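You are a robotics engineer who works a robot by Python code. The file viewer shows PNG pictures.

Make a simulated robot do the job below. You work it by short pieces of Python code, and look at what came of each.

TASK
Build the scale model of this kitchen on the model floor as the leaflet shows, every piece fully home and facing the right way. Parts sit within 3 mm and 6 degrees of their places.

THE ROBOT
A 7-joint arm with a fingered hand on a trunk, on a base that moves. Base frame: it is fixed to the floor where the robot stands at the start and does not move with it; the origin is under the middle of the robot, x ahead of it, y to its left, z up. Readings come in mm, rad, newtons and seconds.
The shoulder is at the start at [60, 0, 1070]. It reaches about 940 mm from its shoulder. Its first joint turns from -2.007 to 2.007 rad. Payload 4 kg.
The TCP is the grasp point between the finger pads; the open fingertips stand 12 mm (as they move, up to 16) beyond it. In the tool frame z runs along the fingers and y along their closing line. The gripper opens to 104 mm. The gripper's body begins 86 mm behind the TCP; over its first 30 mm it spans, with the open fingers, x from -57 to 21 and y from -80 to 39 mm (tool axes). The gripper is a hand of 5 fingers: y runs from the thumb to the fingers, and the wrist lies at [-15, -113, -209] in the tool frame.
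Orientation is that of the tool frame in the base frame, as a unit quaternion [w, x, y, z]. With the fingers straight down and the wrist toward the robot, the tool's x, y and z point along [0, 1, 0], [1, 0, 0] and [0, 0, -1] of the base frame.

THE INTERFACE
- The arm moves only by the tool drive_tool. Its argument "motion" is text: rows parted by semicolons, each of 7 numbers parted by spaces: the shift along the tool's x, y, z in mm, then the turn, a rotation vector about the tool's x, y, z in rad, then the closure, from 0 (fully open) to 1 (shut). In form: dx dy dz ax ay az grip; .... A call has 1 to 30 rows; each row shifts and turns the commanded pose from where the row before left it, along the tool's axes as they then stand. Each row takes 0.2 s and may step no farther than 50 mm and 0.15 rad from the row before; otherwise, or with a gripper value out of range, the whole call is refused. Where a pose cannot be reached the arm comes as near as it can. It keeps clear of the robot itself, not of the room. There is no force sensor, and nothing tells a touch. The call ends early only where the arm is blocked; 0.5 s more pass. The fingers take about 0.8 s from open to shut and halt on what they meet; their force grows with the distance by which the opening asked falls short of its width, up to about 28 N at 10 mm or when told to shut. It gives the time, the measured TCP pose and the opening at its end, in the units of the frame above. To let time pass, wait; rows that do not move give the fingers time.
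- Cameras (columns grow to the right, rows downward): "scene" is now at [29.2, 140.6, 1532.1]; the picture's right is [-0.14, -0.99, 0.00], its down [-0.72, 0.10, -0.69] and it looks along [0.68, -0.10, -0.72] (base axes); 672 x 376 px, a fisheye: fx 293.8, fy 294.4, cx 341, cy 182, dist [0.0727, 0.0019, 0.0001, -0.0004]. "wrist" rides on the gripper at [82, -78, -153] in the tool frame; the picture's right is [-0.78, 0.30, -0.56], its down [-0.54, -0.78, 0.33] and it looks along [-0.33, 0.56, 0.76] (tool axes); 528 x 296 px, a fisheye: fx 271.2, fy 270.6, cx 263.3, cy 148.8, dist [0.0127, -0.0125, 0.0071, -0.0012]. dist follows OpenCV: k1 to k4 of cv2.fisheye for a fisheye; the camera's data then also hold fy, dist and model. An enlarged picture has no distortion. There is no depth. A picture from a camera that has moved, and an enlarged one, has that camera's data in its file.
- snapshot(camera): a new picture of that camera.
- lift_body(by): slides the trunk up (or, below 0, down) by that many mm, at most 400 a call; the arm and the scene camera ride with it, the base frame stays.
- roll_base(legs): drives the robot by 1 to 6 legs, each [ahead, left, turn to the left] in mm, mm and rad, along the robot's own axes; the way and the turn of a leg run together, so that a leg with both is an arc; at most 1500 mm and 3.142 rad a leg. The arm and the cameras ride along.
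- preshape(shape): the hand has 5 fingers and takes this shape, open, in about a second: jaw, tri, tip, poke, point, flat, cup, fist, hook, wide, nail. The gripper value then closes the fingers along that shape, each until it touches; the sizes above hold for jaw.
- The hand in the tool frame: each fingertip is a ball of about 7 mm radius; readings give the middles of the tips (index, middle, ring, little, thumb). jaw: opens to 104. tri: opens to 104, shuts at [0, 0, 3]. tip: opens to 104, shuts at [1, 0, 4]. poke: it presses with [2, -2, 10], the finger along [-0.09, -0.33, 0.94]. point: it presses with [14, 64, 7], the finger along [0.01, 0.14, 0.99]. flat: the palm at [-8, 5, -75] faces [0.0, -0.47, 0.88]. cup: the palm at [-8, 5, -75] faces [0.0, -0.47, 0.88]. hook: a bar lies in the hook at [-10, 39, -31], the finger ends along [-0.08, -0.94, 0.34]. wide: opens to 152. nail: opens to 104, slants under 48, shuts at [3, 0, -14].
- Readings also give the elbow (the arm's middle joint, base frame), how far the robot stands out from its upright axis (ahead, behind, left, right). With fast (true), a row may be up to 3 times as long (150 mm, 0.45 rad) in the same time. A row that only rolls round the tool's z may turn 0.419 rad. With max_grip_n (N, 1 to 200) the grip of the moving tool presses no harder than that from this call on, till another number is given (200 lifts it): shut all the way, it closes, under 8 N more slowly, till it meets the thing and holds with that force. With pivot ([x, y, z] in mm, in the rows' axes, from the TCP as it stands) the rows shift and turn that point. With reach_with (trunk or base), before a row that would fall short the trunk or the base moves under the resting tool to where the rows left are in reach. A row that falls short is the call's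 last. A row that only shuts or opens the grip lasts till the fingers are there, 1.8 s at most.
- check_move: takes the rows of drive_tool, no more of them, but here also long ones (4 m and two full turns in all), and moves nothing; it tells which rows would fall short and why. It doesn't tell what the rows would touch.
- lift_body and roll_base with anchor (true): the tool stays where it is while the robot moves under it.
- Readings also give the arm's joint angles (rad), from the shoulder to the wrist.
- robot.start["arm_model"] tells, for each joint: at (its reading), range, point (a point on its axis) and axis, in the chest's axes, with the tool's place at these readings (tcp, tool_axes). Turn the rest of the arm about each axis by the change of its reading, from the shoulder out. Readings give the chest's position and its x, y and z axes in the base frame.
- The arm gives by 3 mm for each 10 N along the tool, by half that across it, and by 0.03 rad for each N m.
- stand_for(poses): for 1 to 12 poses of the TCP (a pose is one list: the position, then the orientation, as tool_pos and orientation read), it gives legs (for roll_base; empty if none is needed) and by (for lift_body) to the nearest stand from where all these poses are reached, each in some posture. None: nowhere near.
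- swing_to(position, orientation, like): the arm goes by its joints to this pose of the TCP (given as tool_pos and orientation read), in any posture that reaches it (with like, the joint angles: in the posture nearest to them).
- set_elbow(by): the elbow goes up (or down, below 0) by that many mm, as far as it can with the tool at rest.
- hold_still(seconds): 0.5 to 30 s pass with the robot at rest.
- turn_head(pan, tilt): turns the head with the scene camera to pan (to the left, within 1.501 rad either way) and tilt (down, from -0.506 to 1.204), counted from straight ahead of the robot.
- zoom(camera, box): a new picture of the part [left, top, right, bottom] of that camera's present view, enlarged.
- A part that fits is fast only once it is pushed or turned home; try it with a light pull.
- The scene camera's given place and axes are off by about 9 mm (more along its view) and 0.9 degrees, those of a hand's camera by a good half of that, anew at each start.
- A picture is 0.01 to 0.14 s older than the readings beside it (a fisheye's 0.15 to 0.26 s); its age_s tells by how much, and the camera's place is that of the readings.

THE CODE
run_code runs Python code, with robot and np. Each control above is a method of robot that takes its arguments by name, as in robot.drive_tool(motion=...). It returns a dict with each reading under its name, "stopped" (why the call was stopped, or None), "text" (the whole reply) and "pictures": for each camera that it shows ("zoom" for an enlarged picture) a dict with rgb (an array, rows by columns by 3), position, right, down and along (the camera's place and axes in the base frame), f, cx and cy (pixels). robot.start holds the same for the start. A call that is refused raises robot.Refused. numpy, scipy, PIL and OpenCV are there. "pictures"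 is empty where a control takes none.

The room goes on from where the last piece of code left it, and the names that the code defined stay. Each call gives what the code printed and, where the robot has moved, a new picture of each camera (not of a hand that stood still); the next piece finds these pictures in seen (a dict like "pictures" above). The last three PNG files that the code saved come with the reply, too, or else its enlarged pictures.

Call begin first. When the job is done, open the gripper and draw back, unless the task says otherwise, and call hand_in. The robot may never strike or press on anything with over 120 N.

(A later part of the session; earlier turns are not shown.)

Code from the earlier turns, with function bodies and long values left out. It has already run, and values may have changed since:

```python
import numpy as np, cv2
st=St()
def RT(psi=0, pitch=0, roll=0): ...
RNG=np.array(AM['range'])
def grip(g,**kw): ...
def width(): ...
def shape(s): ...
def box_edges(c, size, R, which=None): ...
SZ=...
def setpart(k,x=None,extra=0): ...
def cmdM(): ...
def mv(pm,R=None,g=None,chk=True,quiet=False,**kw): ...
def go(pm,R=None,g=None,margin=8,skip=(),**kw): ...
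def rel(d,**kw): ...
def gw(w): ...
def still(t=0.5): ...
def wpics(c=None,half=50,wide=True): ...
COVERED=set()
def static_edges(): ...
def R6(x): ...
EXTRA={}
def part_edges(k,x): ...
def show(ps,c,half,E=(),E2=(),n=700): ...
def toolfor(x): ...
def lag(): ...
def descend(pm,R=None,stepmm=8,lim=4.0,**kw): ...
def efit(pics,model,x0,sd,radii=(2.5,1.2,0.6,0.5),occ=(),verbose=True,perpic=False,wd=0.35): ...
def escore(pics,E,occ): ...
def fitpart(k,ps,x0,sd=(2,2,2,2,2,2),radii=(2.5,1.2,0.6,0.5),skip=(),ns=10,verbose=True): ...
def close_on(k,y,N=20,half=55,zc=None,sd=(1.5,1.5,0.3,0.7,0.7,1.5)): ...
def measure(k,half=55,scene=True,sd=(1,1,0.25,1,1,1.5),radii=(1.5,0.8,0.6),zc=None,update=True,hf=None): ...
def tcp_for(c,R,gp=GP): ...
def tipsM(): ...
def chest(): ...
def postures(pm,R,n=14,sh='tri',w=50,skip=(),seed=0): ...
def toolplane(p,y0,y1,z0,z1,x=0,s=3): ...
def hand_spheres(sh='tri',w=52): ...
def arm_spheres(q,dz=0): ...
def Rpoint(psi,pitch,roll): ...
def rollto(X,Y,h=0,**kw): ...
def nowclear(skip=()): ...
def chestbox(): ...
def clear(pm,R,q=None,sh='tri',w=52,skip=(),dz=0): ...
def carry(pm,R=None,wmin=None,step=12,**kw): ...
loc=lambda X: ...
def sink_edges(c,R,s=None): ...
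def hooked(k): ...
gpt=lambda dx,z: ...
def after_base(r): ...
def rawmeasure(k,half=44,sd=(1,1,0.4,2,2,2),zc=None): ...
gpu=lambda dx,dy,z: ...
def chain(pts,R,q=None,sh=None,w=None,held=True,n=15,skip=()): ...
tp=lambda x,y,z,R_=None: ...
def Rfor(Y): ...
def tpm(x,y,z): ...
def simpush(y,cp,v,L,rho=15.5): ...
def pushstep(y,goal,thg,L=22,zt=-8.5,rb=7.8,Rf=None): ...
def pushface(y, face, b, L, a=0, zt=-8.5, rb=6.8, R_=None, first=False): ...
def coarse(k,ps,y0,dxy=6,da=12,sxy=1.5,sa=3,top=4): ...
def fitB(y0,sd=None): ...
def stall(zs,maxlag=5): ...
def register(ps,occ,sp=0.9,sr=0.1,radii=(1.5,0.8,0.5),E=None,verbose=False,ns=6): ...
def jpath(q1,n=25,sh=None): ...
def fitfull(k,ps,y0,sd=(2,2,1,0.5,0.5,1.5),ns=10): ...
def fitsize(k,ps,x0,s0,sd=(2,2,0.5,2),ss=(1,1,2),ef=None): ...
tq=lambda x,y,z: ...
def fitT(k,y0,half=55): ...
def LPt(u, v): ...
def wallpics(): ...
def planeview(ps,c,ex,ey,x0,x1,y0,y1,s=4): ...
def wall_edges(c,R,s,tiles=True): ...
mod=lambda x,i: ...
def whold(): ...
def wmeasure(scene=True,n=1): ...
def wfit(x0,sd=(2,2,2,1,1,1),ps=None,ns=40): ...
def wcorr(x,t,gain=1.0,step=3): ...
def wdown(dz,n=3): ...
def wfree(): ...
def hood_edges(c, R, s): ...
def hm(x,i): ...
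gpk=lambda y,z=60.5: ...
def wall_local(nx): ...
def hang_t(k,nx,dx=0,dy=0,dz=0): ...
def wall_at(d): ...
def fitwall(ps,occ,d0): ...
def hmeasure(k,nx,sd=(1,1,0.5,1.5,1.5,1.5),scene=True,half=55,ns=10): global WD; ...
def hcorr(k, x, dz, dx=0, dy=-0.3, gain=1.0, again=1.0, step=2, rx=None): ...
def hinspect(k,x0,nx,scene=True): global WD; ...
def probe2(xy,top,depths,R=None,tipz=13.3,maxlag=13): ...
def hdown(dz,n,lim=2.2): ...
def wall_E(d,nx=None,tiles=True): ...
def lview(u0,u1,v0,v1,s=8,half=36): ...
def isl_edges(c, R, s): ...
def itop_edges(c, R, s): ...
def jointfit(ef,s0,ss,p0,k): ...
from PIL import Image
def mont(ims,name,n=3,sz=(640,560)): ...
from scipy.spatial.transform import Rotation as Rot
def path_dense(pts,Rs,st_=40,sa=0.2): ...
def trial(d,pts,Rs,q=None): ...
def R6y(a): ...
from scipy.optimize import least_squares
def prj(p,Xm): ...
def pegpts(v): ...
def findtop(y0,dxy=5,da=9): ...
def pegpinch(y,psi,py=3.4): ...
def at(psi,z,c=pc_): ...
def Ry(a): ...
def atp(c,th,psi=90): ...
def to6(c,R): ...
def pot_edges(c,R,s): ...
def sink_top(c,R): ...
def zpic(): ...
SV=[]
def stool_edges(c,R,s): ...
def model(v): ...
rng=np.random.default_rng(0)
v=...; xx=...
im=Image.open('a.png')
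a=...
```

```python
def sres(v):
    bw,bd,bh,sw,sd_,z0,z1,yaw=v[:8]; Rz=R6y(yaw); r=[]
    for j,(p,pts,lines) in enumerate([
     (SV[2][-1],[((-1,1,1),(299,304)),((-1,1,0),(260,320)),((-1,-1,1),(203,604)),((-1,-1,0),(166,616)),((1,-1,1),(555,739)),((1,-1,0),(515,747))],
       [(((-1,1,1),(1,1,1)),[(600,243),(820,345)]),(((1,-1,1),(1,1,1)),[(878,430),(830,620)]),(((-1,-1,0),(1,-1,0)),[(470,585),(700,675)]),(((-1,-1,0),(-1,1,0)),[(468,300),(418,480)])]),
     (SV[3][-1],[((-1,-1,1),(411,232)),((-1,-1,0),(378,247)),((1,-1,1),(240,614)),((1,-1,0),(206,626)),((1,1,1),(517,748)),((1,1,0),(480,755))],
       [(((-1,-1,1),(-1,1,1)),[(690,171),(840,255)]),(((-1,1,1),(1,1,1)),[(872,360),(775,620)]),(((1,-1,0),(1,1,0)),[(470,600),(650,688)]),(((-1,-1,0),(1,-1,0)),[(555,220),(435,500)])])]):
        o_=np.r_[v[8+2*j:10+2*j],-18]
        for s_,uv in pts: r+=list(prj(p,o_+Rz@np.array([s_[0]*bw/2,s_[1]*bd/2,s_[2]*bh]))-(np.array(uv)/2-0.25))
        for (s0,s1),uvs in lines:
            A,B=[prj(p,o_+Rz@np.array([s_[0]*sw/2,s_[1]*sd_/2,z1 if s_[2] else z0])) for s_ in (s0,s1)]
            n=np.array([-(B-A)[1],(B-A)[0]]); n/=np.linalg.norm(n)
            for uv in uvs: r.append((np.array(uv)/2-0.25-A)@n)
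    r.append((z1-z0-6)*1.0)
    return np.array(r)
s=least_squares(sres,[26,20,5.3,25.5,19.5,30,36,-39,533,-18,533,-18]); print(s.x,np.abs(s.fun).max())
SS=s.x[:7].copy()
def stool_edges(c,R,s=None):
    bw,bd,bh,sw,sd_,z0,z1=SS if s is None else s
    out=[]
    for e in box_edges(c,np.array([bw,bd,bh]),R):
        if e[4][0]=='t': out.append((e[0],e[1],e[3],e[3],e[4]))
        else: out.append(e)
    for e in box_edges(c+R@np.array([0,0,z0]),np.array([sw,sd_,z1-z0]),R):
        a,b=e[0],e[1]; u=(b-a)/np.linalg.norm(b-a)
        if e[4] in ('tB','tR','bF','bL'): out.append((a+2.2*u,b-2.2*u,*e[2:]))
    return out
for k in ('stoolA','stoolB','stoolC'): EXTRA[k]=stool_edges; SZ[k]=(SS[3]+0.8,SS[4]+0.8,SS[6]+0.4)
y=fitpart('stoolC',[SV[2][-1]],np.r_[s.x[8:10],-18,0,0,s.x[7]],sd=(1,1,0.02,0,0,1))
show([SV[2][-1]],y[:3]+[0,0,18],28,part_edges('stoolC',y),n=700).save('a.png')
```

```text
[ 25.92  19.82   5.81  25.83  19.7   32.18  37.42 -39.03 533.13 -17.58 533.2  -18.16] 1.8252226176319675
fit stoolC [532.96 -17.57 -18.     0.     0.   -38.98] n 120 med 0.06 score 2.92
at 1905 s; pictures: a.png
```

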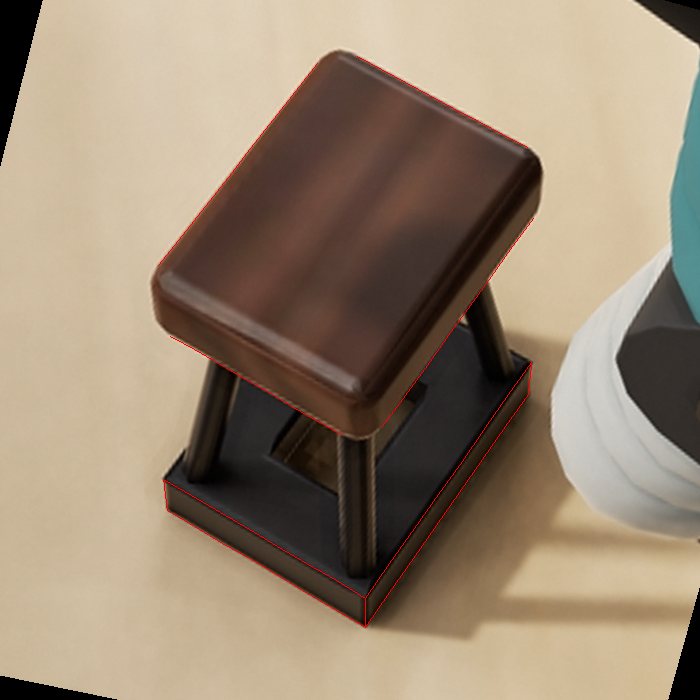

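```python
def stool_edges(c,R,s=None):
    bw,bd,bh,sw,sd_,z0,z1=SS if s is None else s
    out=[]
    for e in box_edges(c,np.array([bw,bd,bh]),R):
        if e[4][0]=='t': out.append((e[0],e[1],e[3],e[3],e[4]))
        else: out.append(e)
    for e in box_edges(c+R@np.array([0,0,z0]),np.array([sw,sd_,z1-z0]),R):
        a,b=e[0],e[1]; u=(b-a)/np.linalg.norm(b-a)
        if e[4] in stool_edges.sil: out.append((a+2.2*u,b-2.2*u,*e[2:]))
    return out
stool_edges.sil=('tB','tL','bF','bR')
for k in ('stoolA','stoolB','stoolC'): EXTRA[k]=stool_edges
def RL(psi,al): return RT(psi,0,0)@Rot.from_euler('y',al,degrees=True).as_matrix()
TPp=np.array([0.5,0,3.3])
setpart('stoolC',[533.2,-18,-18,-39,*SZ['stoolC']])
for al in (0,-12,-20):
    print('lean',al)
    Rs_=RL(90,al); Rk=RL(51,al)
    pts=[tcp_for(np.array([533.2,-18,15.8]),Rk,gp=TPp)]+[tcp_for(np.array([X,20.8,33.8]),Rs_,gp=TPp) for X in (450,275,230,184.9)]
    chain([cmdM()]+pts,[st.cmd[1] if False else RT(50,0,0),Rk]+[Rs_]*4,sh='tip',w=32,held=False,skip=('stoolC',))
```

```text
lean 0
[533.51 -17.61  19.1 ] e 0.000 [(25.9, 'fing', 'table'), (26.9, 'thumb', 'table'), (60.1, 'curl', 'table')] held None q [ 0.45  0.37 -0.23  1.72  0.8   1.19 -1.91]
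[450.   21.3  37.1] e 0.000 [(27.9, 'fing', 'table'), (28.9, 'thumb', 'table'), (62.1, 'curl', 'table')] held None q [ 0.34  0.51 -0.08  1.44  0.63  1.5  -2.12]
[275.   21.3  37.1] e 0.000 [(-5.2, 'curl', 'tap'), (0.3, 'curl', 'sink2'), (2.0, 'curl', 'itop2')] held None q [ 0.05  0.42  0.03  1.58  0.68  1.24 -1.85]
[230.   21.3  37.1] e 0.000 [(-13.3, 'curl', 'cacplant'), (-6.0, 'curl', 'cactus'), (-2.3, 'curl', 'tap')] held None q [-0.03  0.42  0.05  1.57  0.68  1.18 -1.76]
[184.9  21.3  37.1] e 0.000 [(-14.9, 'curl', 'cacplant'), (-6.0, 'curl', 'cactus'), (2.0, 'curl', 'itop2')] held None q [-0.1   0.44  0.08  1.55  0.68  1.12 -1.68]
lean -12
[533.08 -18.15  19.13] e 0.000 [(26.0, 'fing', 'table'), (27.0, 'thumb', 'table'), (61.5, 'curl', 'table')] held None q [ 0.45  0.25 -0.22  1.87  0.87  0.99 -2.09]
[450.    20.6   37.13] e 0.000 [(28.0, 'fing', 'table'), (29.0, 'thumb', 'table'), (63.5, 'curl', 'table')] held None q [ 0.37  0.41 -0.08  1.6   0.72  1.34 -2.32]
[275.    20.6   37.13] e 0.000 [(5.4, 'curl', 'tap'), (8.8, 'curl', 'itop2'), (12.2, 'curl', 'sink2')] held None q [ 0.08  0.31  0.05  1.74  0.75  1.05 -2.03]
[230.    20.6   37.13] e 0.000 [(-5.1, 'curl', 'cacplant'), (2.2, 'curl', 'cactus'), (8.8, 'curl', 'itop2')] held None q [-0.    0.31  0.08  1.74  0.75  0.97 -1.94]
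[184.9   20.6   37.13] e 0.000 [(-5.1, 'curl', 'cacplant'), (2.2, 'curl', 'cactus'), (8.8, 'curl', 'itop2')] held None q [-0.09  0.33  0.11  1.71  0.73  0.91 -1.85]
lean -20
[532.79 -18.51  19.07] e 0.000 [(26.1, 'fing', 'table'), (27.1, 'thumb', 'table'), (61.6, 'curl', 'table')] held None q [ 0.45  0.19 -0.2   1.98  0.95  0.86 -2.24]
[450.    20.14  37.07] e 0.000 [(28.1, 'fing', 'table'), (29.1, 'thumb', 'table'), (63.6, 'curl', 'table')] held None q [ 0.39  0.35 -0.08  1.71  0.8   1.24 -2.48]
[275.    20.14  37.07] e 0.000 [(12.4, 'curl', 'tap'), (12.7, 'curl', 'itop2'), (14.8, 'thumb', 'itop2')] held None q [ 0.1   0.24  0.07  1.85  0.84  0.92 -2.19]
[230.    20.14  37.07] e 0.000 [(2.0, 'curl', 'cacplant'), (9.1, 'curl', 'cactus'), (12.7, 'curl', 'itop2')] held None q [ 0.01  0.24  0.11  1.84  0.83  0.84 -2.1 ]
[184.9   20.14  37.07] e 0.000 [(2.0, 'curl', 'cacplant'), (9.1, 'curl', 'cactus'), (12.7, 'curl', 'itop2')] held None q [-0.07  0.26  0.14  1.82  0.81  0.76 -1.99]
at 1905 s; pictures: none, as the robot has not moved
```

```python
print(np.array(RNG).T if np.array(RNG).shape[0]==7 else RNG)
al=-26; Rs_=RL(90,al); Rk=RL(51,al)
pts=[cmdM(),tcp_for(np.array([533.2,-18,15.8]),Rk,gp=TPp),[450,10,70],[275,10,70]]+[tcp_for(np.array([X,20.8,33.8]),Rs_,gp=TPp) for X in (275,230,184.9)]
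Rl=[RT(50,0,0),Rk,RL(60,al),Rs_,Rs_,Rs_,Rs_]
chain(pts,Rl,sh='tip',w=32,held=False,skip=('stoolC',))
for d in [(0,0,0),(0,-60,0),(0,-100,60),(80,-60,40),(0,0,80)]:
    Q,e=trial(d,pts,Rl); print(d,'e %.3f'%e,'q4 %.2f..%.2f'%(Q[:,3].min(),Q[:,3].max()),'q6 %.2f..%.2f'%(Q[:,5].min(),Q[:,5].max()),'q7 %.2f..%.2f'%(Q[:,6].min(),Q[:,6].max()))
```

```text
[[-1.95 -0.31 -2.57  0.03 -2.86 -2.01 -3.  ]
 [ 1.95  2.71  2.57  2.65  2.86  2.01  3.  ]]
[532.57 -18.77  18.99] e 0.000 [(26.2, 'fing', 'table'), (27.1, 'thumb', 'table'), (61.1, 'curl', 'table')] held None q [ 0.45  0.15 -0.19  2.05  1.05  0.77 -2.39]
[450.  10.  70.] e 0.000 [(33.5, 'fing', 'table'), (34.4, 'thumb', 'table'), (68.4, 'curl', 'table')] held None q [ 0.31  0.06 -0.1   1.97  0.89  0.8  -2.14]
[275.  10.  70.] e 0.000 [(17.5, 'fing', 'itop2'), (21.1, 'thumb', 'itop2'), (31.5, 'fing', 'island')] held None q [ 0.12  0.12  0.09  1.91  0.87  0.9  -2.24]
[275.    19.8   36.99] e 0.000 [(14.9, 'fing', 'itop2'), (15.0, 'thumb', 'itop2'), (15.7, 'curl', 'itop2')] held None q [ 0.13  0.2   0.1   1.93  0.93  0.83 -2.33]
[230.    19.8   36.99] e 0.000 [(7.7, 'curl', 'cacplant'), (14.5, 'curl', 'cactus'), (15.7, 'curl', 'itop2')] held None q [ 0.04  0.2   0.15  1.92  0.92  0.74 -2.24]
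[184.9   19.8   36.99] e 0.000 [(7.7, 'curl', 'cacplant'), (14.5, 'curl', 'cactus'), (15.7, 'curl', 'itop2')] held None q [-0.04  0.22  0.18  1.9   0.89  0.65 -2.13]
(0, 0, 0) e 0.000 q4 1.65..2.05 q6 0.65..1.25 q7 -2.39..-1.80
(0, -60, 0) e 0.000 q4 1.46..1.89 q6 0.70..1.25 q7 -2.29..-1.71
(0, -100, 60) e 0.000 q4 1.41..1.83 q6 0.62..1.16 q7 -2.44..-1.76
(80, -60, 40) e 0.000 q4 1.66..2.04 q6 0.50..1.04 q7 -2.38..-1.69
(0, 0, 80) e 0.000 q4 1.76..2.13 q6 0.51..1.10 q7 -2.75..-1.97
at 1905 s; pictures: none, as the robot has not moved
```

```python
AL=-26
def seatc(y,h=33.6): return y[:3]+R6(y)@np.array([0,0,h])
def stool_look(k,y0,R,w=38,h=32):
    shape('tip') if st.sh!='tip' else None
    grip(gw(w))
    pg=tcp_for(seatc(y0),R,gp=TPp)
    go(pg+[0,0,h],R); still()
    ps=wpics(y0[:3]+[0,0,18],34,wide=False)
    y=coarse(k,ps,y0,dxy=5,da=9)
    y=fitpart(k,ps,y,sd=(2,2,0.02,0,0,2))
    show(ps,y[:3]+[0,0,18],30,part_edges(k,y),n=700).save('a.png')
    return y
rel([0,0,15],quiet=True)
y=stool_look('stoolC',np.array([533.2,-18,-18,0,0,-39.]),Rk); print(y, st.r['fingertips'])
```

```text
at [532.2 -20.3  51.9] err [-0.3 -1.5  1.1] rot [0.2 0.1 0. ] w 38.3 q [ 0.43  0.08 -0.2   2.    0.95  0.82 -2.26]
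fit stoolC [532.53 -16.11 -17.99   0.     0.   -38.04] n 120 med 0.17 score 2.47
[532.53 -16.11 -17.99   0.     0.   -38.04] [[-0.4, 25.6, 4.1], [-8.6, -3.8, -46.7], [-25.0, -6.1, -55.0], [-36.1, -7.9, -61.8], [0.1, -26.7, 2.8]]
at 1911 s; pictures: scene, wrist, a.png
```

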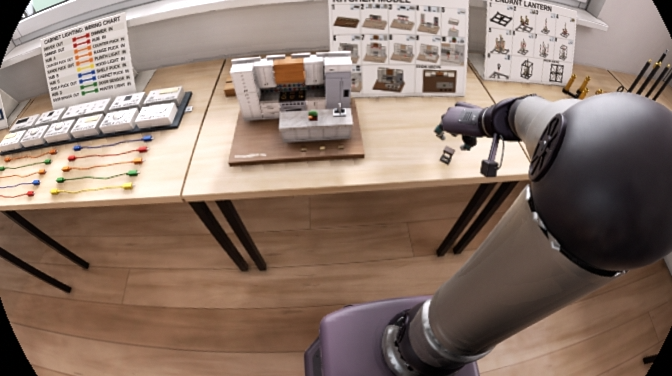

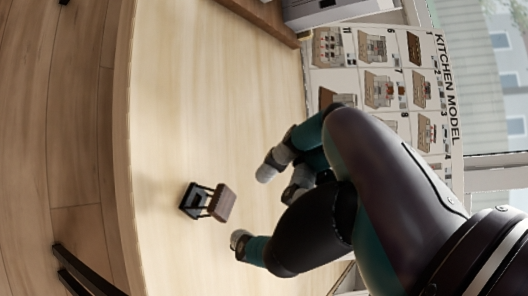

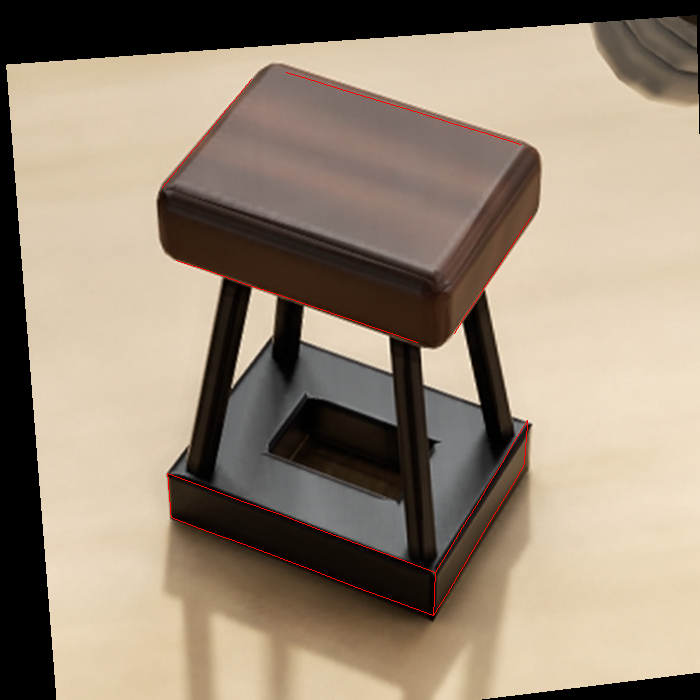

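```python
ps=wpics(y[:3]+[0,0,18],34,wide=False)
def model(v): return stool_edges(v[:3],R6y(v[3]),v[4:])
best=None
for i in range(16):
    v0=np.r_[y[:3],y[5],26,20,5.9,25.8,19.7,31.3,38]+rng.normal(0,1,11)*[0.6,0.6,0.5,0.7,0,0,0.1,0,0,0.4,0.4]
    xx=efit(ps,model,v0,(2,2,1.5,2,0.1,0.1,0.3,0.4,0.4,1,1),radii=(1.2,0.7,0.5),verbose=False)
    sc=-escore(ps,model(xx),())
    if best is None or sc<best[0]: best=(sc,xx,efit.med,len(efit.r))
print(best); v=best[1]
show(ps,v[:3]+[0,0,18],26,model(v),n=800).save('a.png')
```

```text
Traceback (most recent call last):
  File "code322", line 7, in <module>
    sc=-escore(ps,model(xx),())
       ^^^^^^^^^^^^^^^^^^^^^^^^
TypeError: bad operand type for unary -: 'tuple'
at 1911 s; pictures: 4861_zoom.png
```

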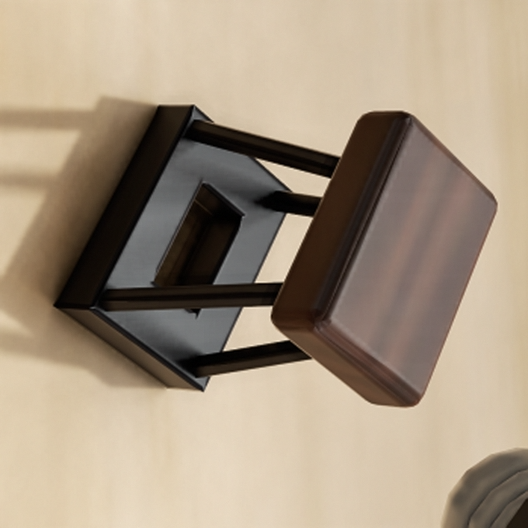

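```python
print(escore(ps,model(xx),()))
res=[]
for i in range(20):
    v0=np.r_[y[:3],y[5],26,20,5.9,25.8,19.7,31.3,38]+rng.normal(0,1,11)*[0.6,0.6,0.5,0.7,0,0,0.1,0,0,0.4,0.4]
    xx=efit(ps,model,v0,(2,2,1.5,2,0.1,0.1,0.3,0.4,0.4,1,1),radii=(1.2,0.7,0.5),verbose=False)
    res.append((-escore(ps,model(xx),())[0],xx,efit.med,len(efit.r)))
res.sort(key=lambda r:r[0])
for r in res[:4]: print(r)
v=res[0][1]
show(ps,v[:3]+[0,0,18],26,model(v),n=800).save('a.png')
```

```text
(np.float32(3.1714022), 120)
(np.float32(-3.2172632), array([532.54, -16.47, -17.82, -38.78,  26.02,  19.99,   6.18,  25.65,  19.68,  32.01,  37.96]), np.float64(0.05293257907279001), 120)
(np.float32(-3.2162974), array([532.49, -16.45, -17.77, -38.7 ,  26.  ,  20.  ,   6.24,  25.62,  19.67,  31.94,  37.91]), np.float64(0.04173383535986484), 120)
(np.float32(-3.21523), array([532.47, -16.54, -17.63, -38.64,  26.  ,  20.01,   6.22,  25.62,  19.68,  31.88,  37.84]), np.float64(0.0435872749504924), 120)
(np.float32(-3.2149374), array([532.46, -16.78, -17.39, -38.73,  26.01,  20.  ,   6.15,  25.62,  19.68,  31.88,  37.79]), np.float64(0.05529105051736061), 120)
at 1911 s; pictures: a.png
```

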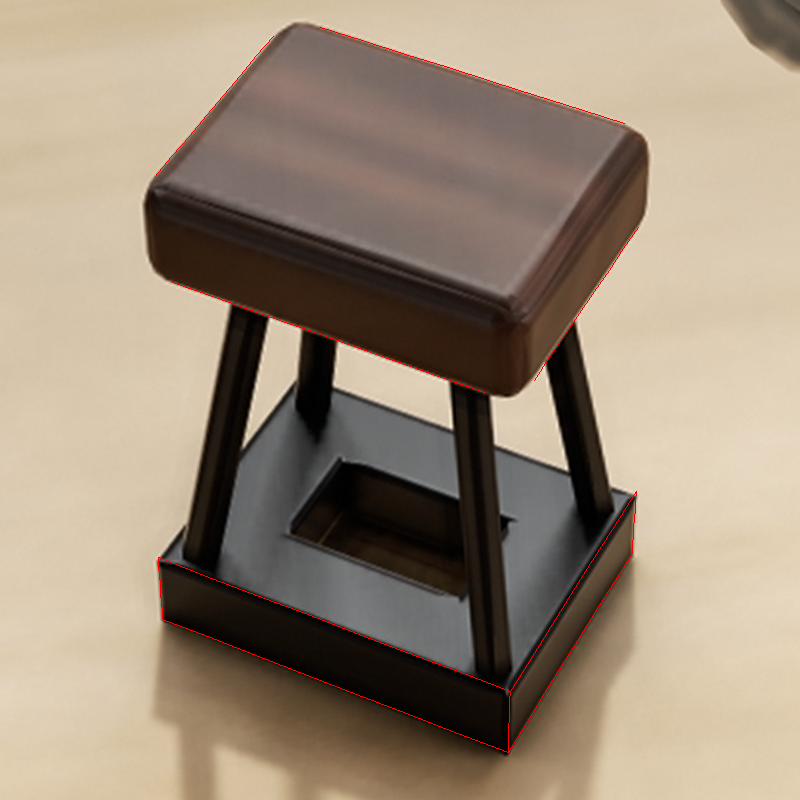

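```python
SS=np.array([26,20,6.2,25.62,19.68,31.95,37.9])
def stool_edges(c,R,s=None):
    bw,bd,bh,sw,sd_,z0,z1=SS if s is None else s
    out=list(box_edges(c,np.array([bw,bd,bh]),R))
    for e in box_edges(c+R@np.array([0,0,z0]),np.array([sw,sd_,z1-z0]),R):
        a,b=e[0],e[1]; u=(b-a)/np.linalg.norm(b-a)
        if e[4] in stool_edges.sil: out.append((a+2.2*u,b-2.2*u,*e[2:]))
    return out
stool_edges.sil=('tB','tL','bF','bR')
for k in ('stoolA','stoolB','stoolC'): EXTRA[k]=stool_edges; SZ[k]=(26.3,20.3,38.3)
def stool_down(k,y,R,h=34.2,tol=0.6):
    gp=np.array([0.2,-0.4,3.4])
    pg=tcp_for(seatc(y,h),R,gp=gp)
    mv(pg+[0,0,16],R,quiet=True,step=8); still(); l=lag()
    descend(pg-[l[0],l[1],0],R,lim=3.5,stepmm=5); still()
    for i in range(4):
        ps=wpics(y[:3]+[0,0,18],34,wide=False)
        y=fitpart(k,ps,y,sd=(1.5,1.5,1.0,0,0,1.5),verbose=False)
        e=tipsM()[[0,4]].mean(0)-seatc(y,h); print('tips off',e, 'y',y)
        if np.abs(e).max()<tol+0.25*i: break
        rel(-e*0.9,quiet=True,step=2,chk=False); still()
    return y
y=fitpart('stoolC',ps,np.r_[v[:3],0,0,v[3]],sd=(1,1,0.5,0,0,1))
Rk=RL(y[5]+90,AL)
y=stool_down('stoolC',y,Rk)
def holdtest(k,y,N=7):
    x=close_on(k,y,N=N,half=34,sd=(1.5,1.5,0.6,3,3,3)); print(x, tipsM()[[0,4]]-x[:3])
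    rel([0,0,6],step=3,quiet=True); still(); print(width(),lag())
    for i in range(3):
        x=rawmeasure(k,half=34,sd=(1,1,1,3,3,3)); print(x,width(),st.r['fingertips'][0],st.r['fingertips'][4]); 
        if i<2: still(4)
    rawmeasure.I.save('a.png'); return x
x=holdtest('stoolC',y)
```

```text
fit stoolC [532.49 -16.48 -17.77   0.     0.   -38.82] n 148 med 0.07 score 3.00
down at [531.03 -18.2   21.33] lag [ 0.08 -0.65  1.76]
tips off [-1.16  0.89  1.33] y [533.72 -18.27 -17.44   0.     0.   -38.86]
tips off [ 0.86 -0.01 -0.6 ] y [533.54 -18.25 -18.5    0.     0.   -38.82]
tips off [ 1.03 -0.39 -0.33] y [532.01 -17.93 -17.17   0.     0.   -38.89]
w 21.1 [[0.2, 17.6, 3.9], [-8.7, -2.6, -57.5], [-23.8, -6.9, -64.6], [-36.3, -7.6, -70.1], [0.4, -18.3, 2.6]]
fit stoolC [531.55 -16.23 -17.93  -0.39  -1.1  -40.12] n 127 med 0.05 score 2.80
[531.55 -16.23 -17.93  -0.39  -1.1  -40.12] [[-12.69   9.31  34.13]
 [ 14.78 -13.82  35.1 ]]
21.1 [ 1.26 -0.65  0.31]
fit stoolC [533.5  -15.13 -12.3   -0.31  -1.23 -40.68] n 125 med 0.05 score 3.16
[533.5  -15.13 -12.3   -0.31  -1.23 -40.68] 21.1 [0.2, 17.6, 3.9] [0.4, -18.3, 2.6]
fit stoolC [534.12 -15.6  -12.28  -0.39  -2.08 -38.74] n 126 med 0.05 score 3.17
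[534.12 -15.6  -12.28  -0.39  -2.08 -38.74] 22.0 [0.2, 17.6, 3.9] [0.4, -18.3, 2.6]
fit stoolC [533.15 -15.7  -12.59  -0.72  -0.64 -40.32] n 126 med 0.06 score 3.11
[533.15 -15.7  -12.59  -0.72  -0.64 -40.32] 21.3 [0.2, 17.6, 3.9] [1.1, -17.9, 3.4]
at 1930 s; pictures: scene, wrist, a.png
```

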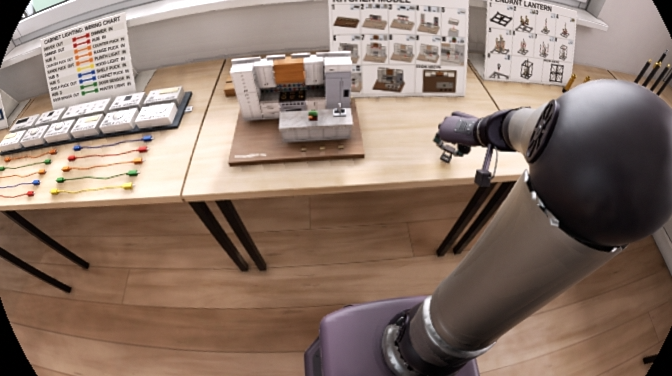

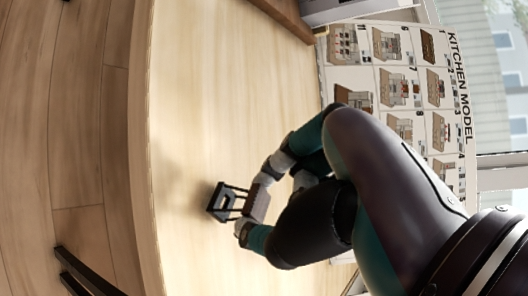

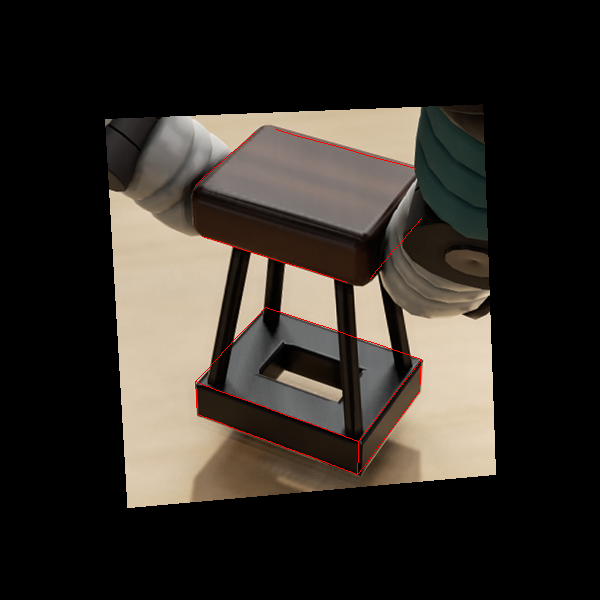

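```python
t=np.array([184.9,20.75,0.1,0,0,0.])
W=[toolfor(np.r_[x[:2],16,0,0,x[5]]),toolfor(np.array([430,0,18,0,0,0.])),toolfor(np.array([184.9,0,18,0,0,0.])),toolfor(t+[0,0,14,0,0,0])]
chain([w[0] for w in W],[w[1] for w in W],w=30)
for p_,R_ in W: carry(p_,R_,step=14,margin=5)
still(); kw=dict(half=32,scene=2,sd=(1.5,1.5,1.5,2,2,2),radii=(1.5,0.8,0.6))
x=measure('stoolC',**kw); print(x,lag())
```

```text
[431.81  -2.08  54.81] e 0.000 [(60.7, 'fing', 'table'), (60.7, 'thumb', 'table'), (87.8, 'fing', 'floor')] held (88.7, 'floor') q [ 0.39  0.22 -0.09  1.84  0.88  1.22 -2.6 ]
[186.71  -2.08  54.81] e 0.000 [(32.0, 'thumb', 'itop2'), (32.5, 'fing', 'itop2'), (35.0, 'curl', 'cacplant')] held (18.0, 'floor') q [-0.02  0.14  0.19  1.94  0.91  0.71 -2.15]
[186.71  18.67  50.91] e 0.000 [(11.8, 'thumb', 'itop2'), (12.3, 'fing', 'itop2'), (24.4, 'thumb', 'island')] held (8.0, 'itop2') q [-0.02  0.2   0.19  1.89  0.9   0.71 -2.15]
at [535.4 -18.5  53.3] err [ 2.2 -0.1  0.5] rot [0.2 0.2 0. ] w 21.3 q [ 0.45  0.09 -0.21  2.01  0.99  0.83 -2.3 ]
at [433.7  -2.5  55.8] err [ 1.9 -0.5  1. ] rot [0.  0.2 0.1] w 22.2 q [ 0.4   0.23 -0.09  1.83  0.88  1.23 -2.6 ]
at [188.8  -2.1  55.7] err [ 2.1 -0.   0.9] rot [ 0.2 -0.   0. ] w 21.1 q [-0.01  0.13  0.2   1.95  0.92  0.71 -2.15]
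at [187.4  18.3  50.6] err [ 0.7 -0.3 -0.3] rot [0.1 0.1 0.2] w 21.0 q [-0.    0.19  0.2   1.89  0.91  0.71 -2.15]
meas [186.67  19.45  14.61   1.01   0.41   0.15] moved in hand [ 1.57 -1.56  2.05  1.36  0.02  0.04] n 254 med 0.14
[186.67  19.45  14.61   1.01   0.41   0.15] [ 0.62 -0.32 -0.28]
at 1940 s; pictures: scene, wrist, a.png
```

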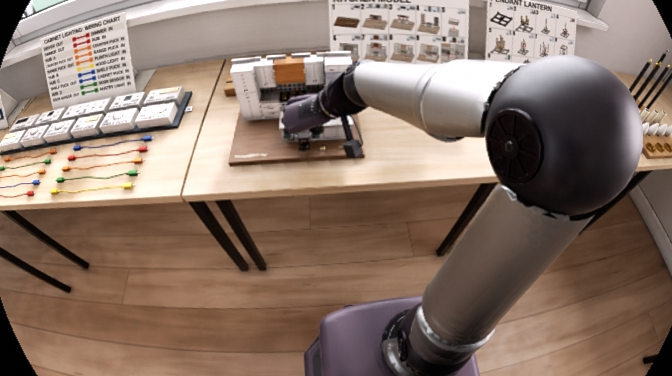

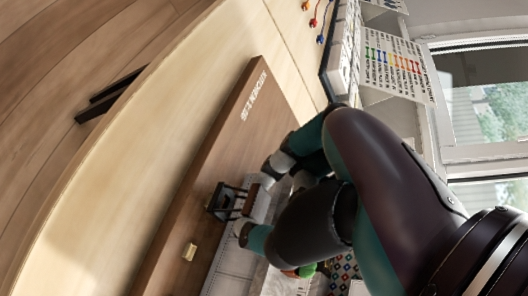

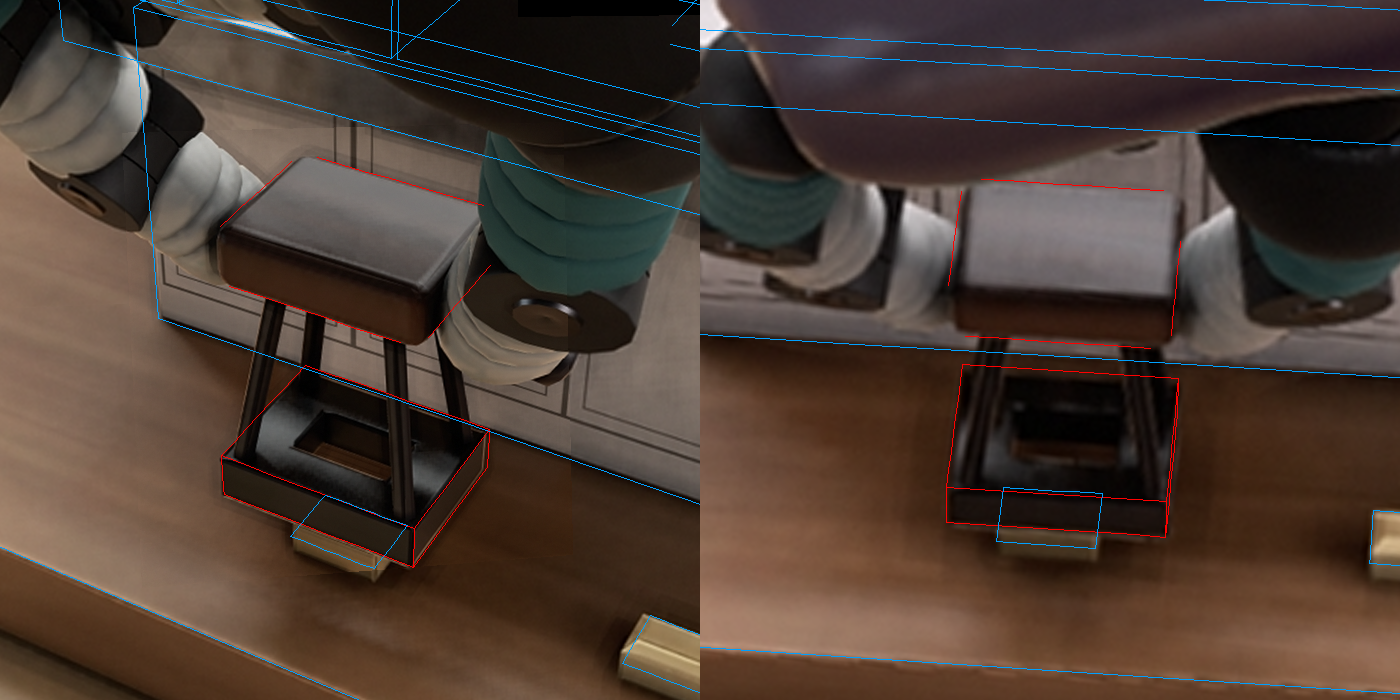

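```python
pw,pss=measure.pw,measure.ps
xw=fitpart('stoolC',pw,x,sd=(2,2,2,2,2,2),radii=(1.5,0.8,0.5),ns=16)
xs=fitpart('stoolC',pss,x,sd=(2,1,1,2,2,2),radii=(1.5,0.8,0.5),ns=16)
xb=fitpart('stoolC',pw+pss,x,sd=(2,2,2,2,2,2),radii=(1.5,0.8,0.5),ns=24)
def gam(im,g=0.6): return Image.fromarray(((np.asarray(im).astype(float)/255)**g*255).astype('uint8'))
mont([gam(show(pw,np.array([200,20,12.]),36,part_edges('stoolC',xw),static_edges(),n=950)),gam(show(pss,np.array([200,20,12.]),36,part_edges('stoolC',xw),static_edges(),n=950))],'a.png',n=2,sz=(950,950))
```

```text
fit stoolC [186.23  19.8   14.24   0.87  -0.94  -1.28] n 270 med 0.07 score 2.56
fit stoolC [186.63  18.58  14.28  -1.15   2.74   1.47] n 116 med 0.16 score 2.15
fit stoolC [186.68  19.33  14.73   1.06  -0.9   -0.85] n 399 med 0.12 score 2.34
at 1940 s; pictures: a.png
```

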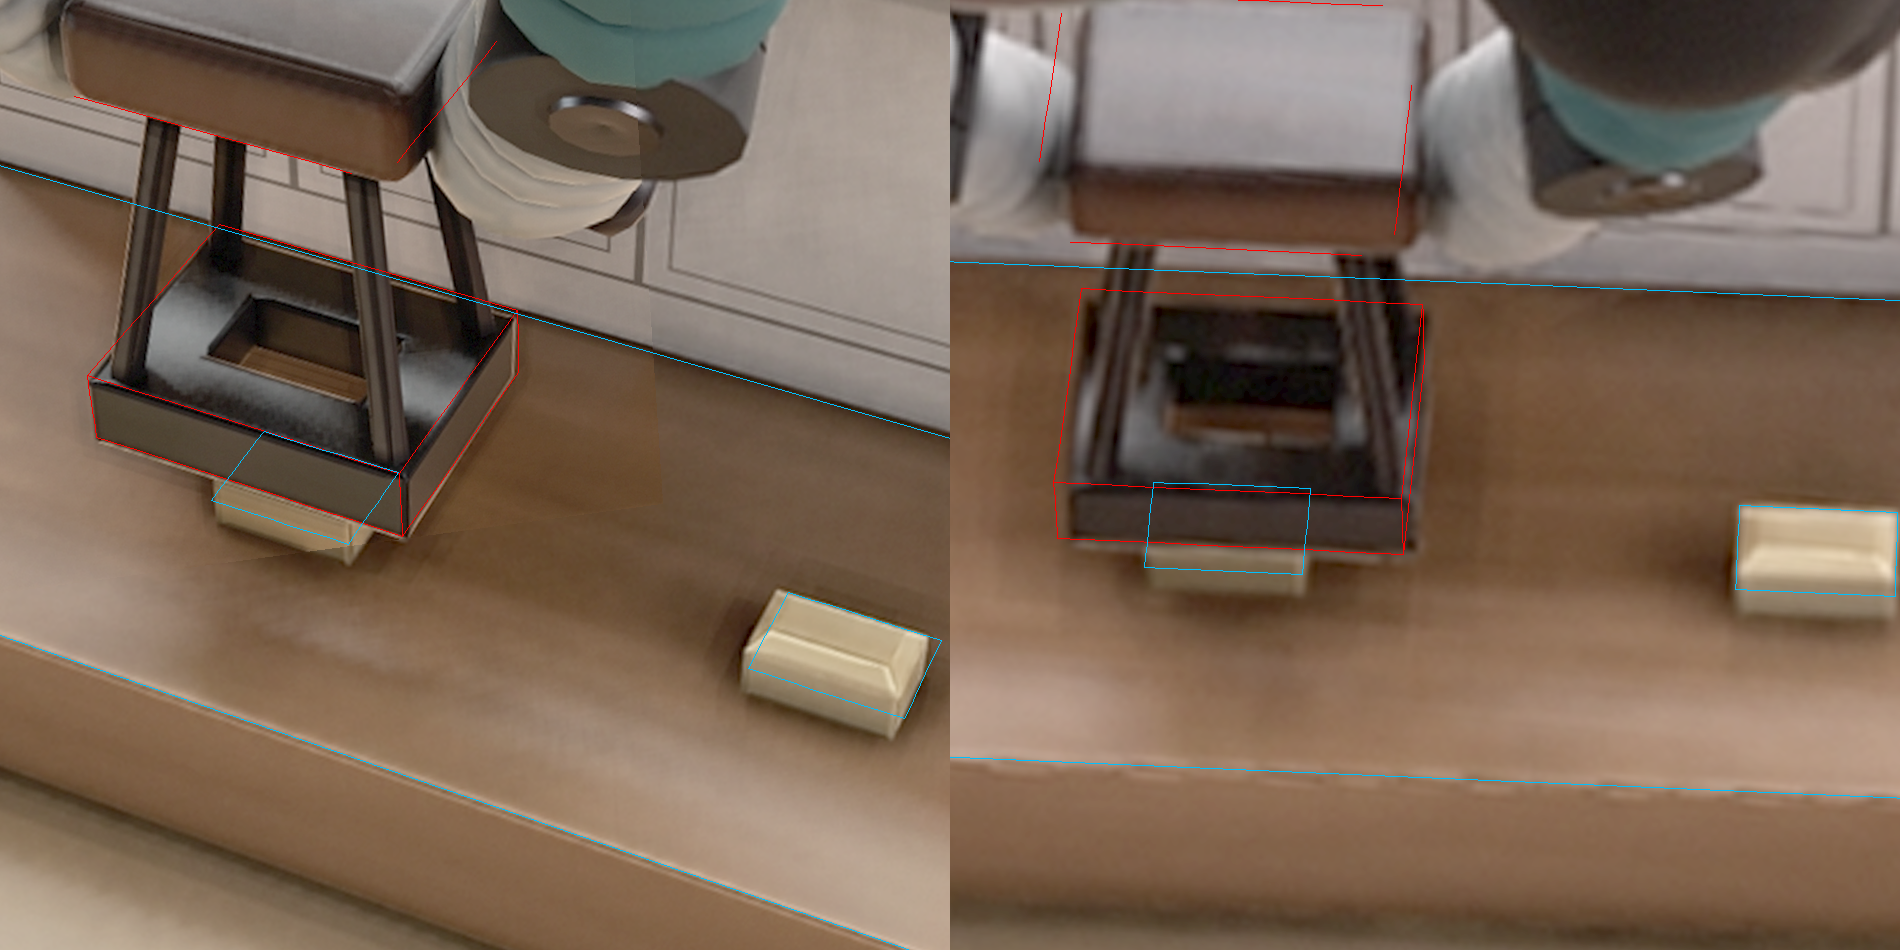

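```python
def peg_edges(c,w=12,d=9,h1=3.4,h2=5,ch=1.45):
    I3=np.eye(3); out=[]
    for e in box_edges(c,np.array([w,d,h1]),I3):
        if e[4][0]=='b': out.append((e[0],e[1],e[3],e[3],'p'+e[4]))
        elif e[4][0]=='t':
            n=(e[3]+np.array([0,0,1.]))/2**.5; out.append((e[0],e[1],n,e[3],'p'+e[4]))
        else: out.append(e)
    for e in box_edges(c,np.array([w-2*ch,d-2*ch,h2]),I3):
        if e[4][0]=='t': out.append((e[0],e[1],e[2],e[2],'pp'+e[4]))
    return out
pz=wpics(np.array([230,20.8,3.]),14,wide=False)
p=pz[0]
Image.fromarray(p['rgb']).resize((1056,1056),Image.LANCZOS).save('a.png')
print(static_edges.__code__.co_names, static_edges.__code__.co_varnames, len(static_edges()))
print([ (np.round(e[0],1),np.round(e[1],1),e[4]) for e in static_edges()][:22])
```

```text
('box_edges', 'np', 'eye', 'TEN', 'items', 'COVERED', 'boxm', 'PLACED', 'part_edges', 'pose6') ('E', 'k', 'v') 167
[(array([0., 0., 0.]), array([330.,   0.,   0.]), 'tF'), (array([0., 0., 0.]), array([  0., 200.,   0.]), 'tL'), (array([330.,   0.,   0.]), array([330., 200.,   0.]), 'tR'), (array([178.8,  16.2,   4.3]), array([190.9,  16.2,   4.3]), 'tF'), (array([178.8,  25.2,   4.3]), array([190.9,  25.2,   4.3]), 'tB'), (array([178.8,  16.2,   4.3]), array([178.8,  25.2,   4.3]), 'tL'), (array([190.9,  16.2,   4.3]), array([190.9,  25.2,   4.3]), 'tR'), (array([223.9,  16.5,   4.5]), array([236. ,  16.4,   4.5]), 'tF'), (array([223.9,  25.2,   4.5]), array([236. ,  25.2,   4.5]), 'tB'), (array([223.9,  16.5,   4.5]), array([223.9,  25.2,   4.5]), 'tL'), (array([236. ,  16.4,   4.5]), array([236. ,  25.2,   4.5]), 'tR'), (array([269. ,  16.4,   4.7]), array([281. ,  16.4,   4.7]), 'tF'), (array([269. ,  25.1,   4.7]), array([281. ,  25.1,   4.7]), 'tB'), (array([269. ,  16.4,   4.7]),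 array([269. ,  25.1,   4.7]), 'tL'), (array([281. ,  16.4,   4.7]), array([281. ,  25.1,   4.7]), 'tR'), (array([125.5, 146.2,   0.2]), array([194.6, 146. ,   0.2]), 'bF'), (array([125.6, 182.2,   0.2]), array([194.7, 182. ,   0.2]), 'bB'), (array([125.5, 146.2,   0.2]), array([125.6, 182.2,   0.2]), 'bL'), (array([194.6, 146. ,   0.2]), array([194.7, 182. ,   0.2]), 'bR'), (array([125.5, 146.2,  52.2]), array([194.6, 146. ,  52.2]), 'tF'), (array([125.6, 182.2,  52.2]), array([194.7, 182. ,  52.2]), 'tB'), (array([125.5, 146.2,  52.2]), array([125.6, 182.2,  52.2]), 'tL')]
at 1940 s; pictures: a.png
```

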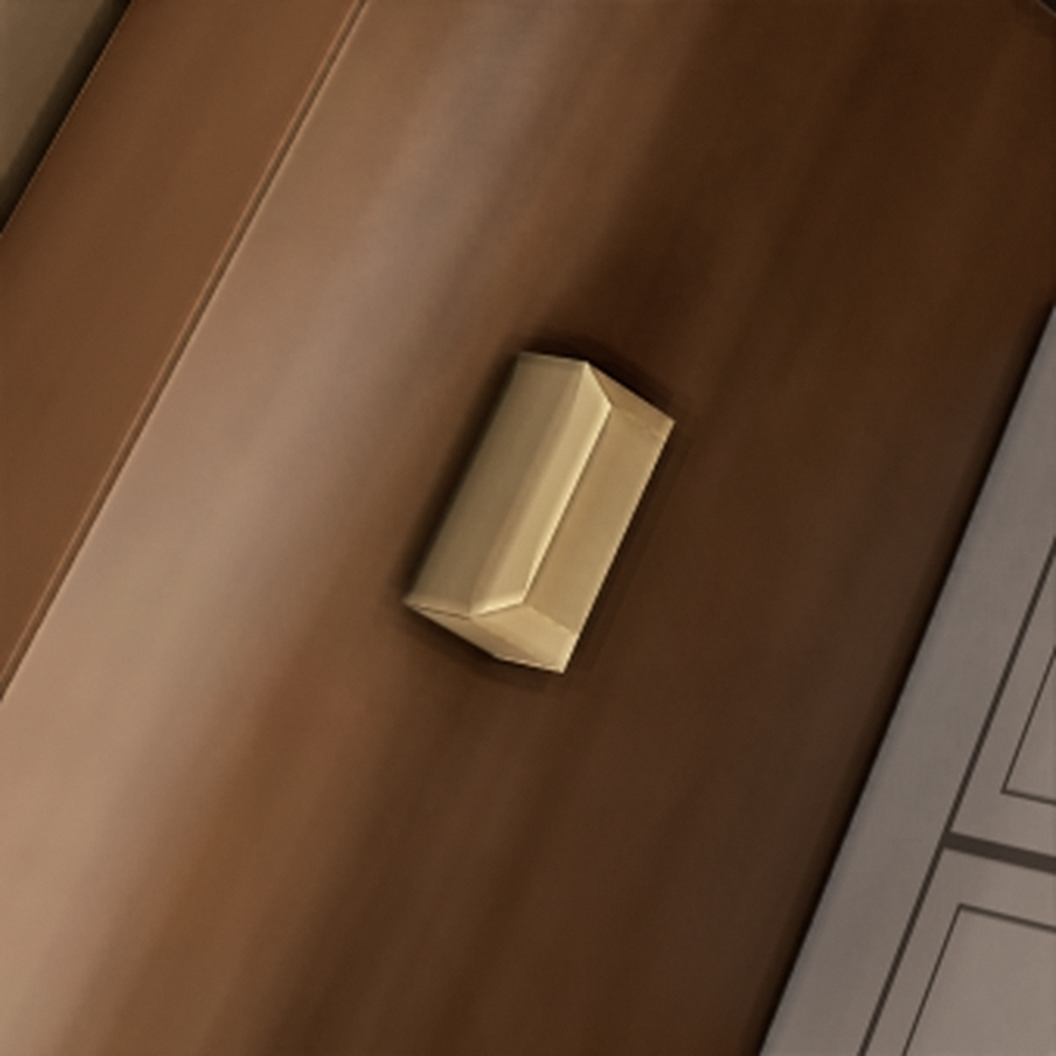

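```python
PT_=[((-1,-1,0),(521,353)),((-1,-1,1),(587,361)),((1,-1,0),(405,602)),((1,-1,1),(475,615)),((1,1,0),(497,659)),((1,1,1),(565,671)),((-1,1,1),(675,420)),((-1,-1,2),(610,404)),((1,-1,2),(524,601)),((1,1,2),(572,632))]
def pres(v):
    cx,cy,w,d,h1,h2,ch=v; r=[]
    for s_,uv in PT_:
        k_=ch if s_[2]==2 else 0
        r+=list(prj(p,np.array([cx+s_[0]*(w/2-k_),cy+s_[1]*(d/2-k_),[0,h1,h2][s_[2]]]))-(np.array(uv)/2-0.25))
    return np.array(r)
s=least_squares(pres,[230,20.8,12,9,3.4,5,1.4]); print(s.x,np.abs(s.fun).max())
PH=s.x[4:7].copy()
_static0=static_edges
for k in ('s1','s2','s3'): COVERED.add(k)
PEGS={'s1':(184.9,20.8),'s2':(230,20.8),'s3':(275,20.8)}
def static_edges():
    E=list(_static0())
    for k,xy in PEGS.items(): E+=peg_edges(np.r_[xy,0.],12,9,*PH)
    return E
x=measure('stoolC',**kw); print(x,register.x)
pw,pss=measure.pw,measure.ps
mont([gam(show(pw,np.array([205,20,14.]),38,part_edges('stoolC',x),static_edges(),n=950)),gam(show(pss,np.array([205,20,14.]),38,part_edges('stoolC',x),static_edges(),n=950))],'a.png',n=2,sz=(950,950))
```

```text
[229.71  21.56  12.     6.81   4.61   5.66   1.42] 1.8268269644601105
meas [186.53  20.87  12.86  -0.19   1.69   1.09] moved in hand [-1.19  1.51 -1.87 -1.2   1.15  0.86] n 237 med 0.11
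[186.53  20.87  12.86  -0.19   1.69   1.09] [-2.31  1.41  0.02 -0.01 -0.1   0.05]
at 1940 s; pictures: a.png
```

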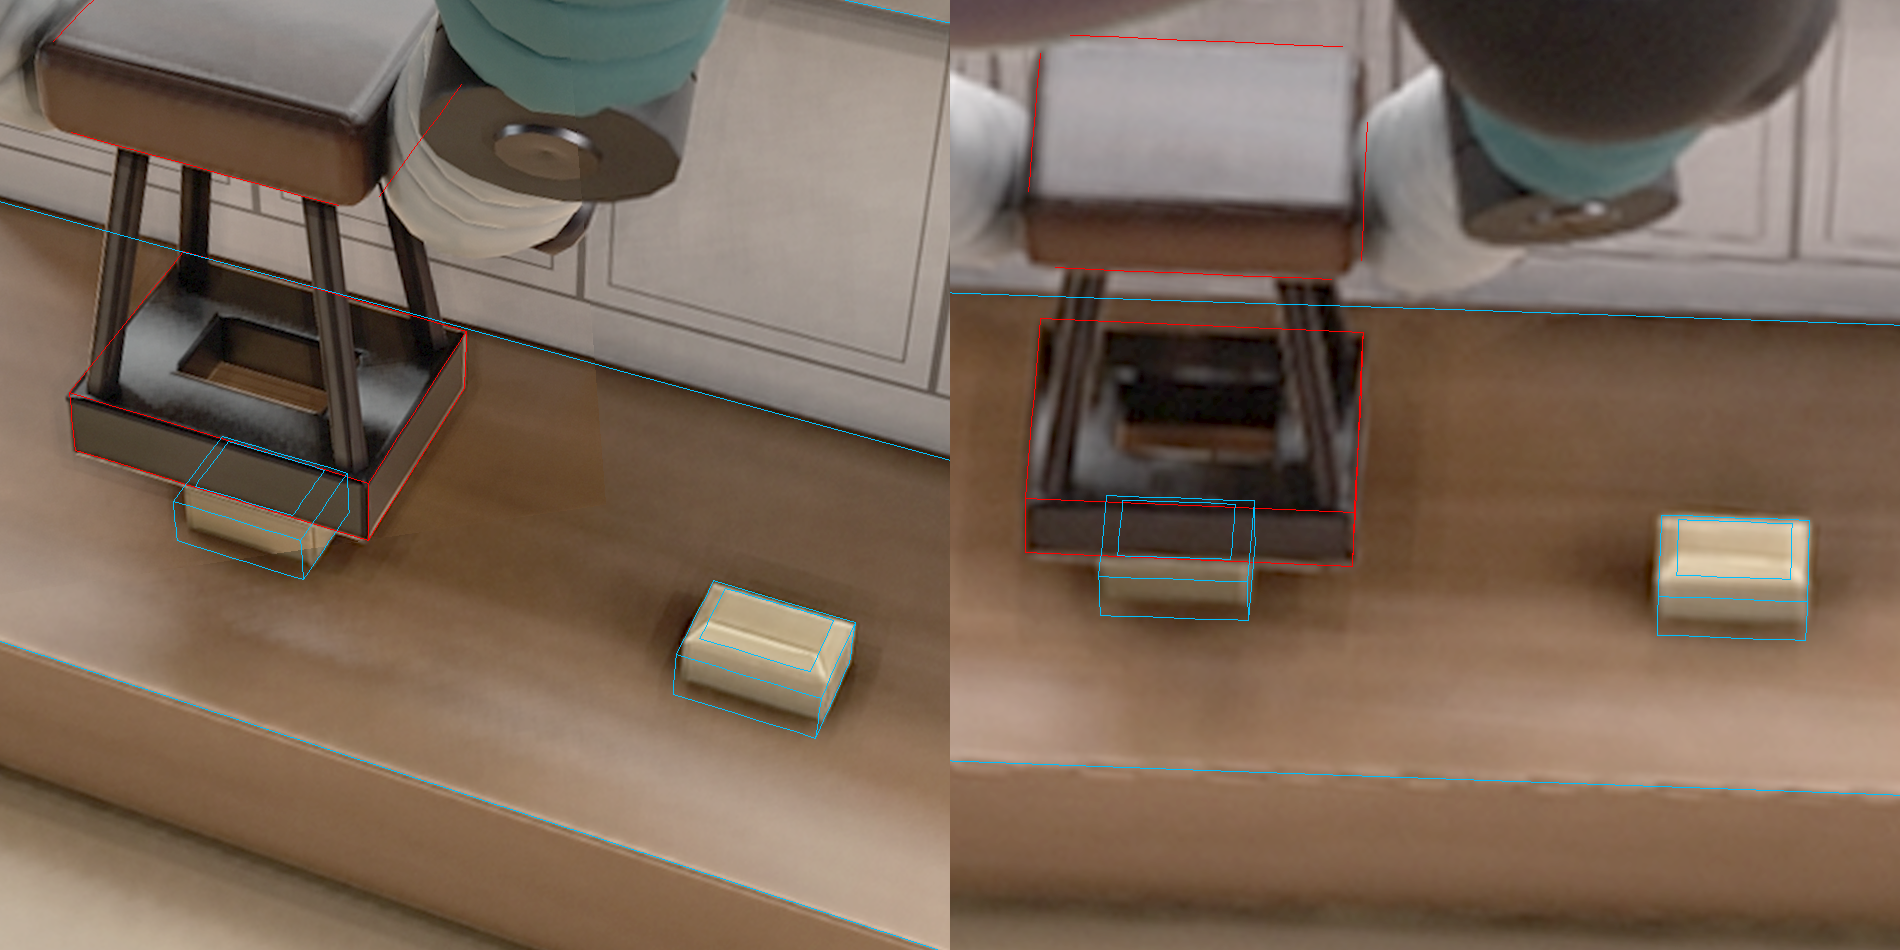

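```python
PH=np.array([4.5,5.8,1.4])
PEGS={'s1':(184.9,21.8),'s2':(230,21.8),'s3':(275,21.8)}
def static_edges():
    E=list(_static0())
    for k,xy in PEGS.items(): E+=peg_edges(np.r_[xy,0.],12,7,*PH)
    return E
x=measure('stoolC',**kw); print(x,register.x)
pw,pss=measure.pw,measure.ps
for nm,pp in (('w',pw),('s',pss)):
    print(nm,efit(pp,lambda v:peg_edges(np.r_[v[:2],0.],12,7,*PH),np.array([230,21.8]),(1,1),radii=(1.0,0.6,0.4),verbose=False),efit.med)
mont([gam(show(pw,np.array([205,20,14.]),38,part_edges('stoolC',x),static_edges(),n=950)),gam(show(pss,np.array([205,20,14.]),38,part_edges('stoolC',x),static_edges(),n=950))],'a.png',n=2,sz=(950,950))
```

```text
meas [186.54  20.82  12.85  -0.19   1.78   1.17] moved in hand [ 0.01 -0.05  0.02  0.02  0.08  0.08] n 238 med 0.10
[186.54  20.82  12.85  -0.19   1.78   1.17] [-1.95  1.97  0.45 -0.06 -0.1   0.09]
w [229.98  21.84] 0.034128872228257175
s [229.82  21.85] 0.05931553785646841
at 1940 s; pictures: a.png
```

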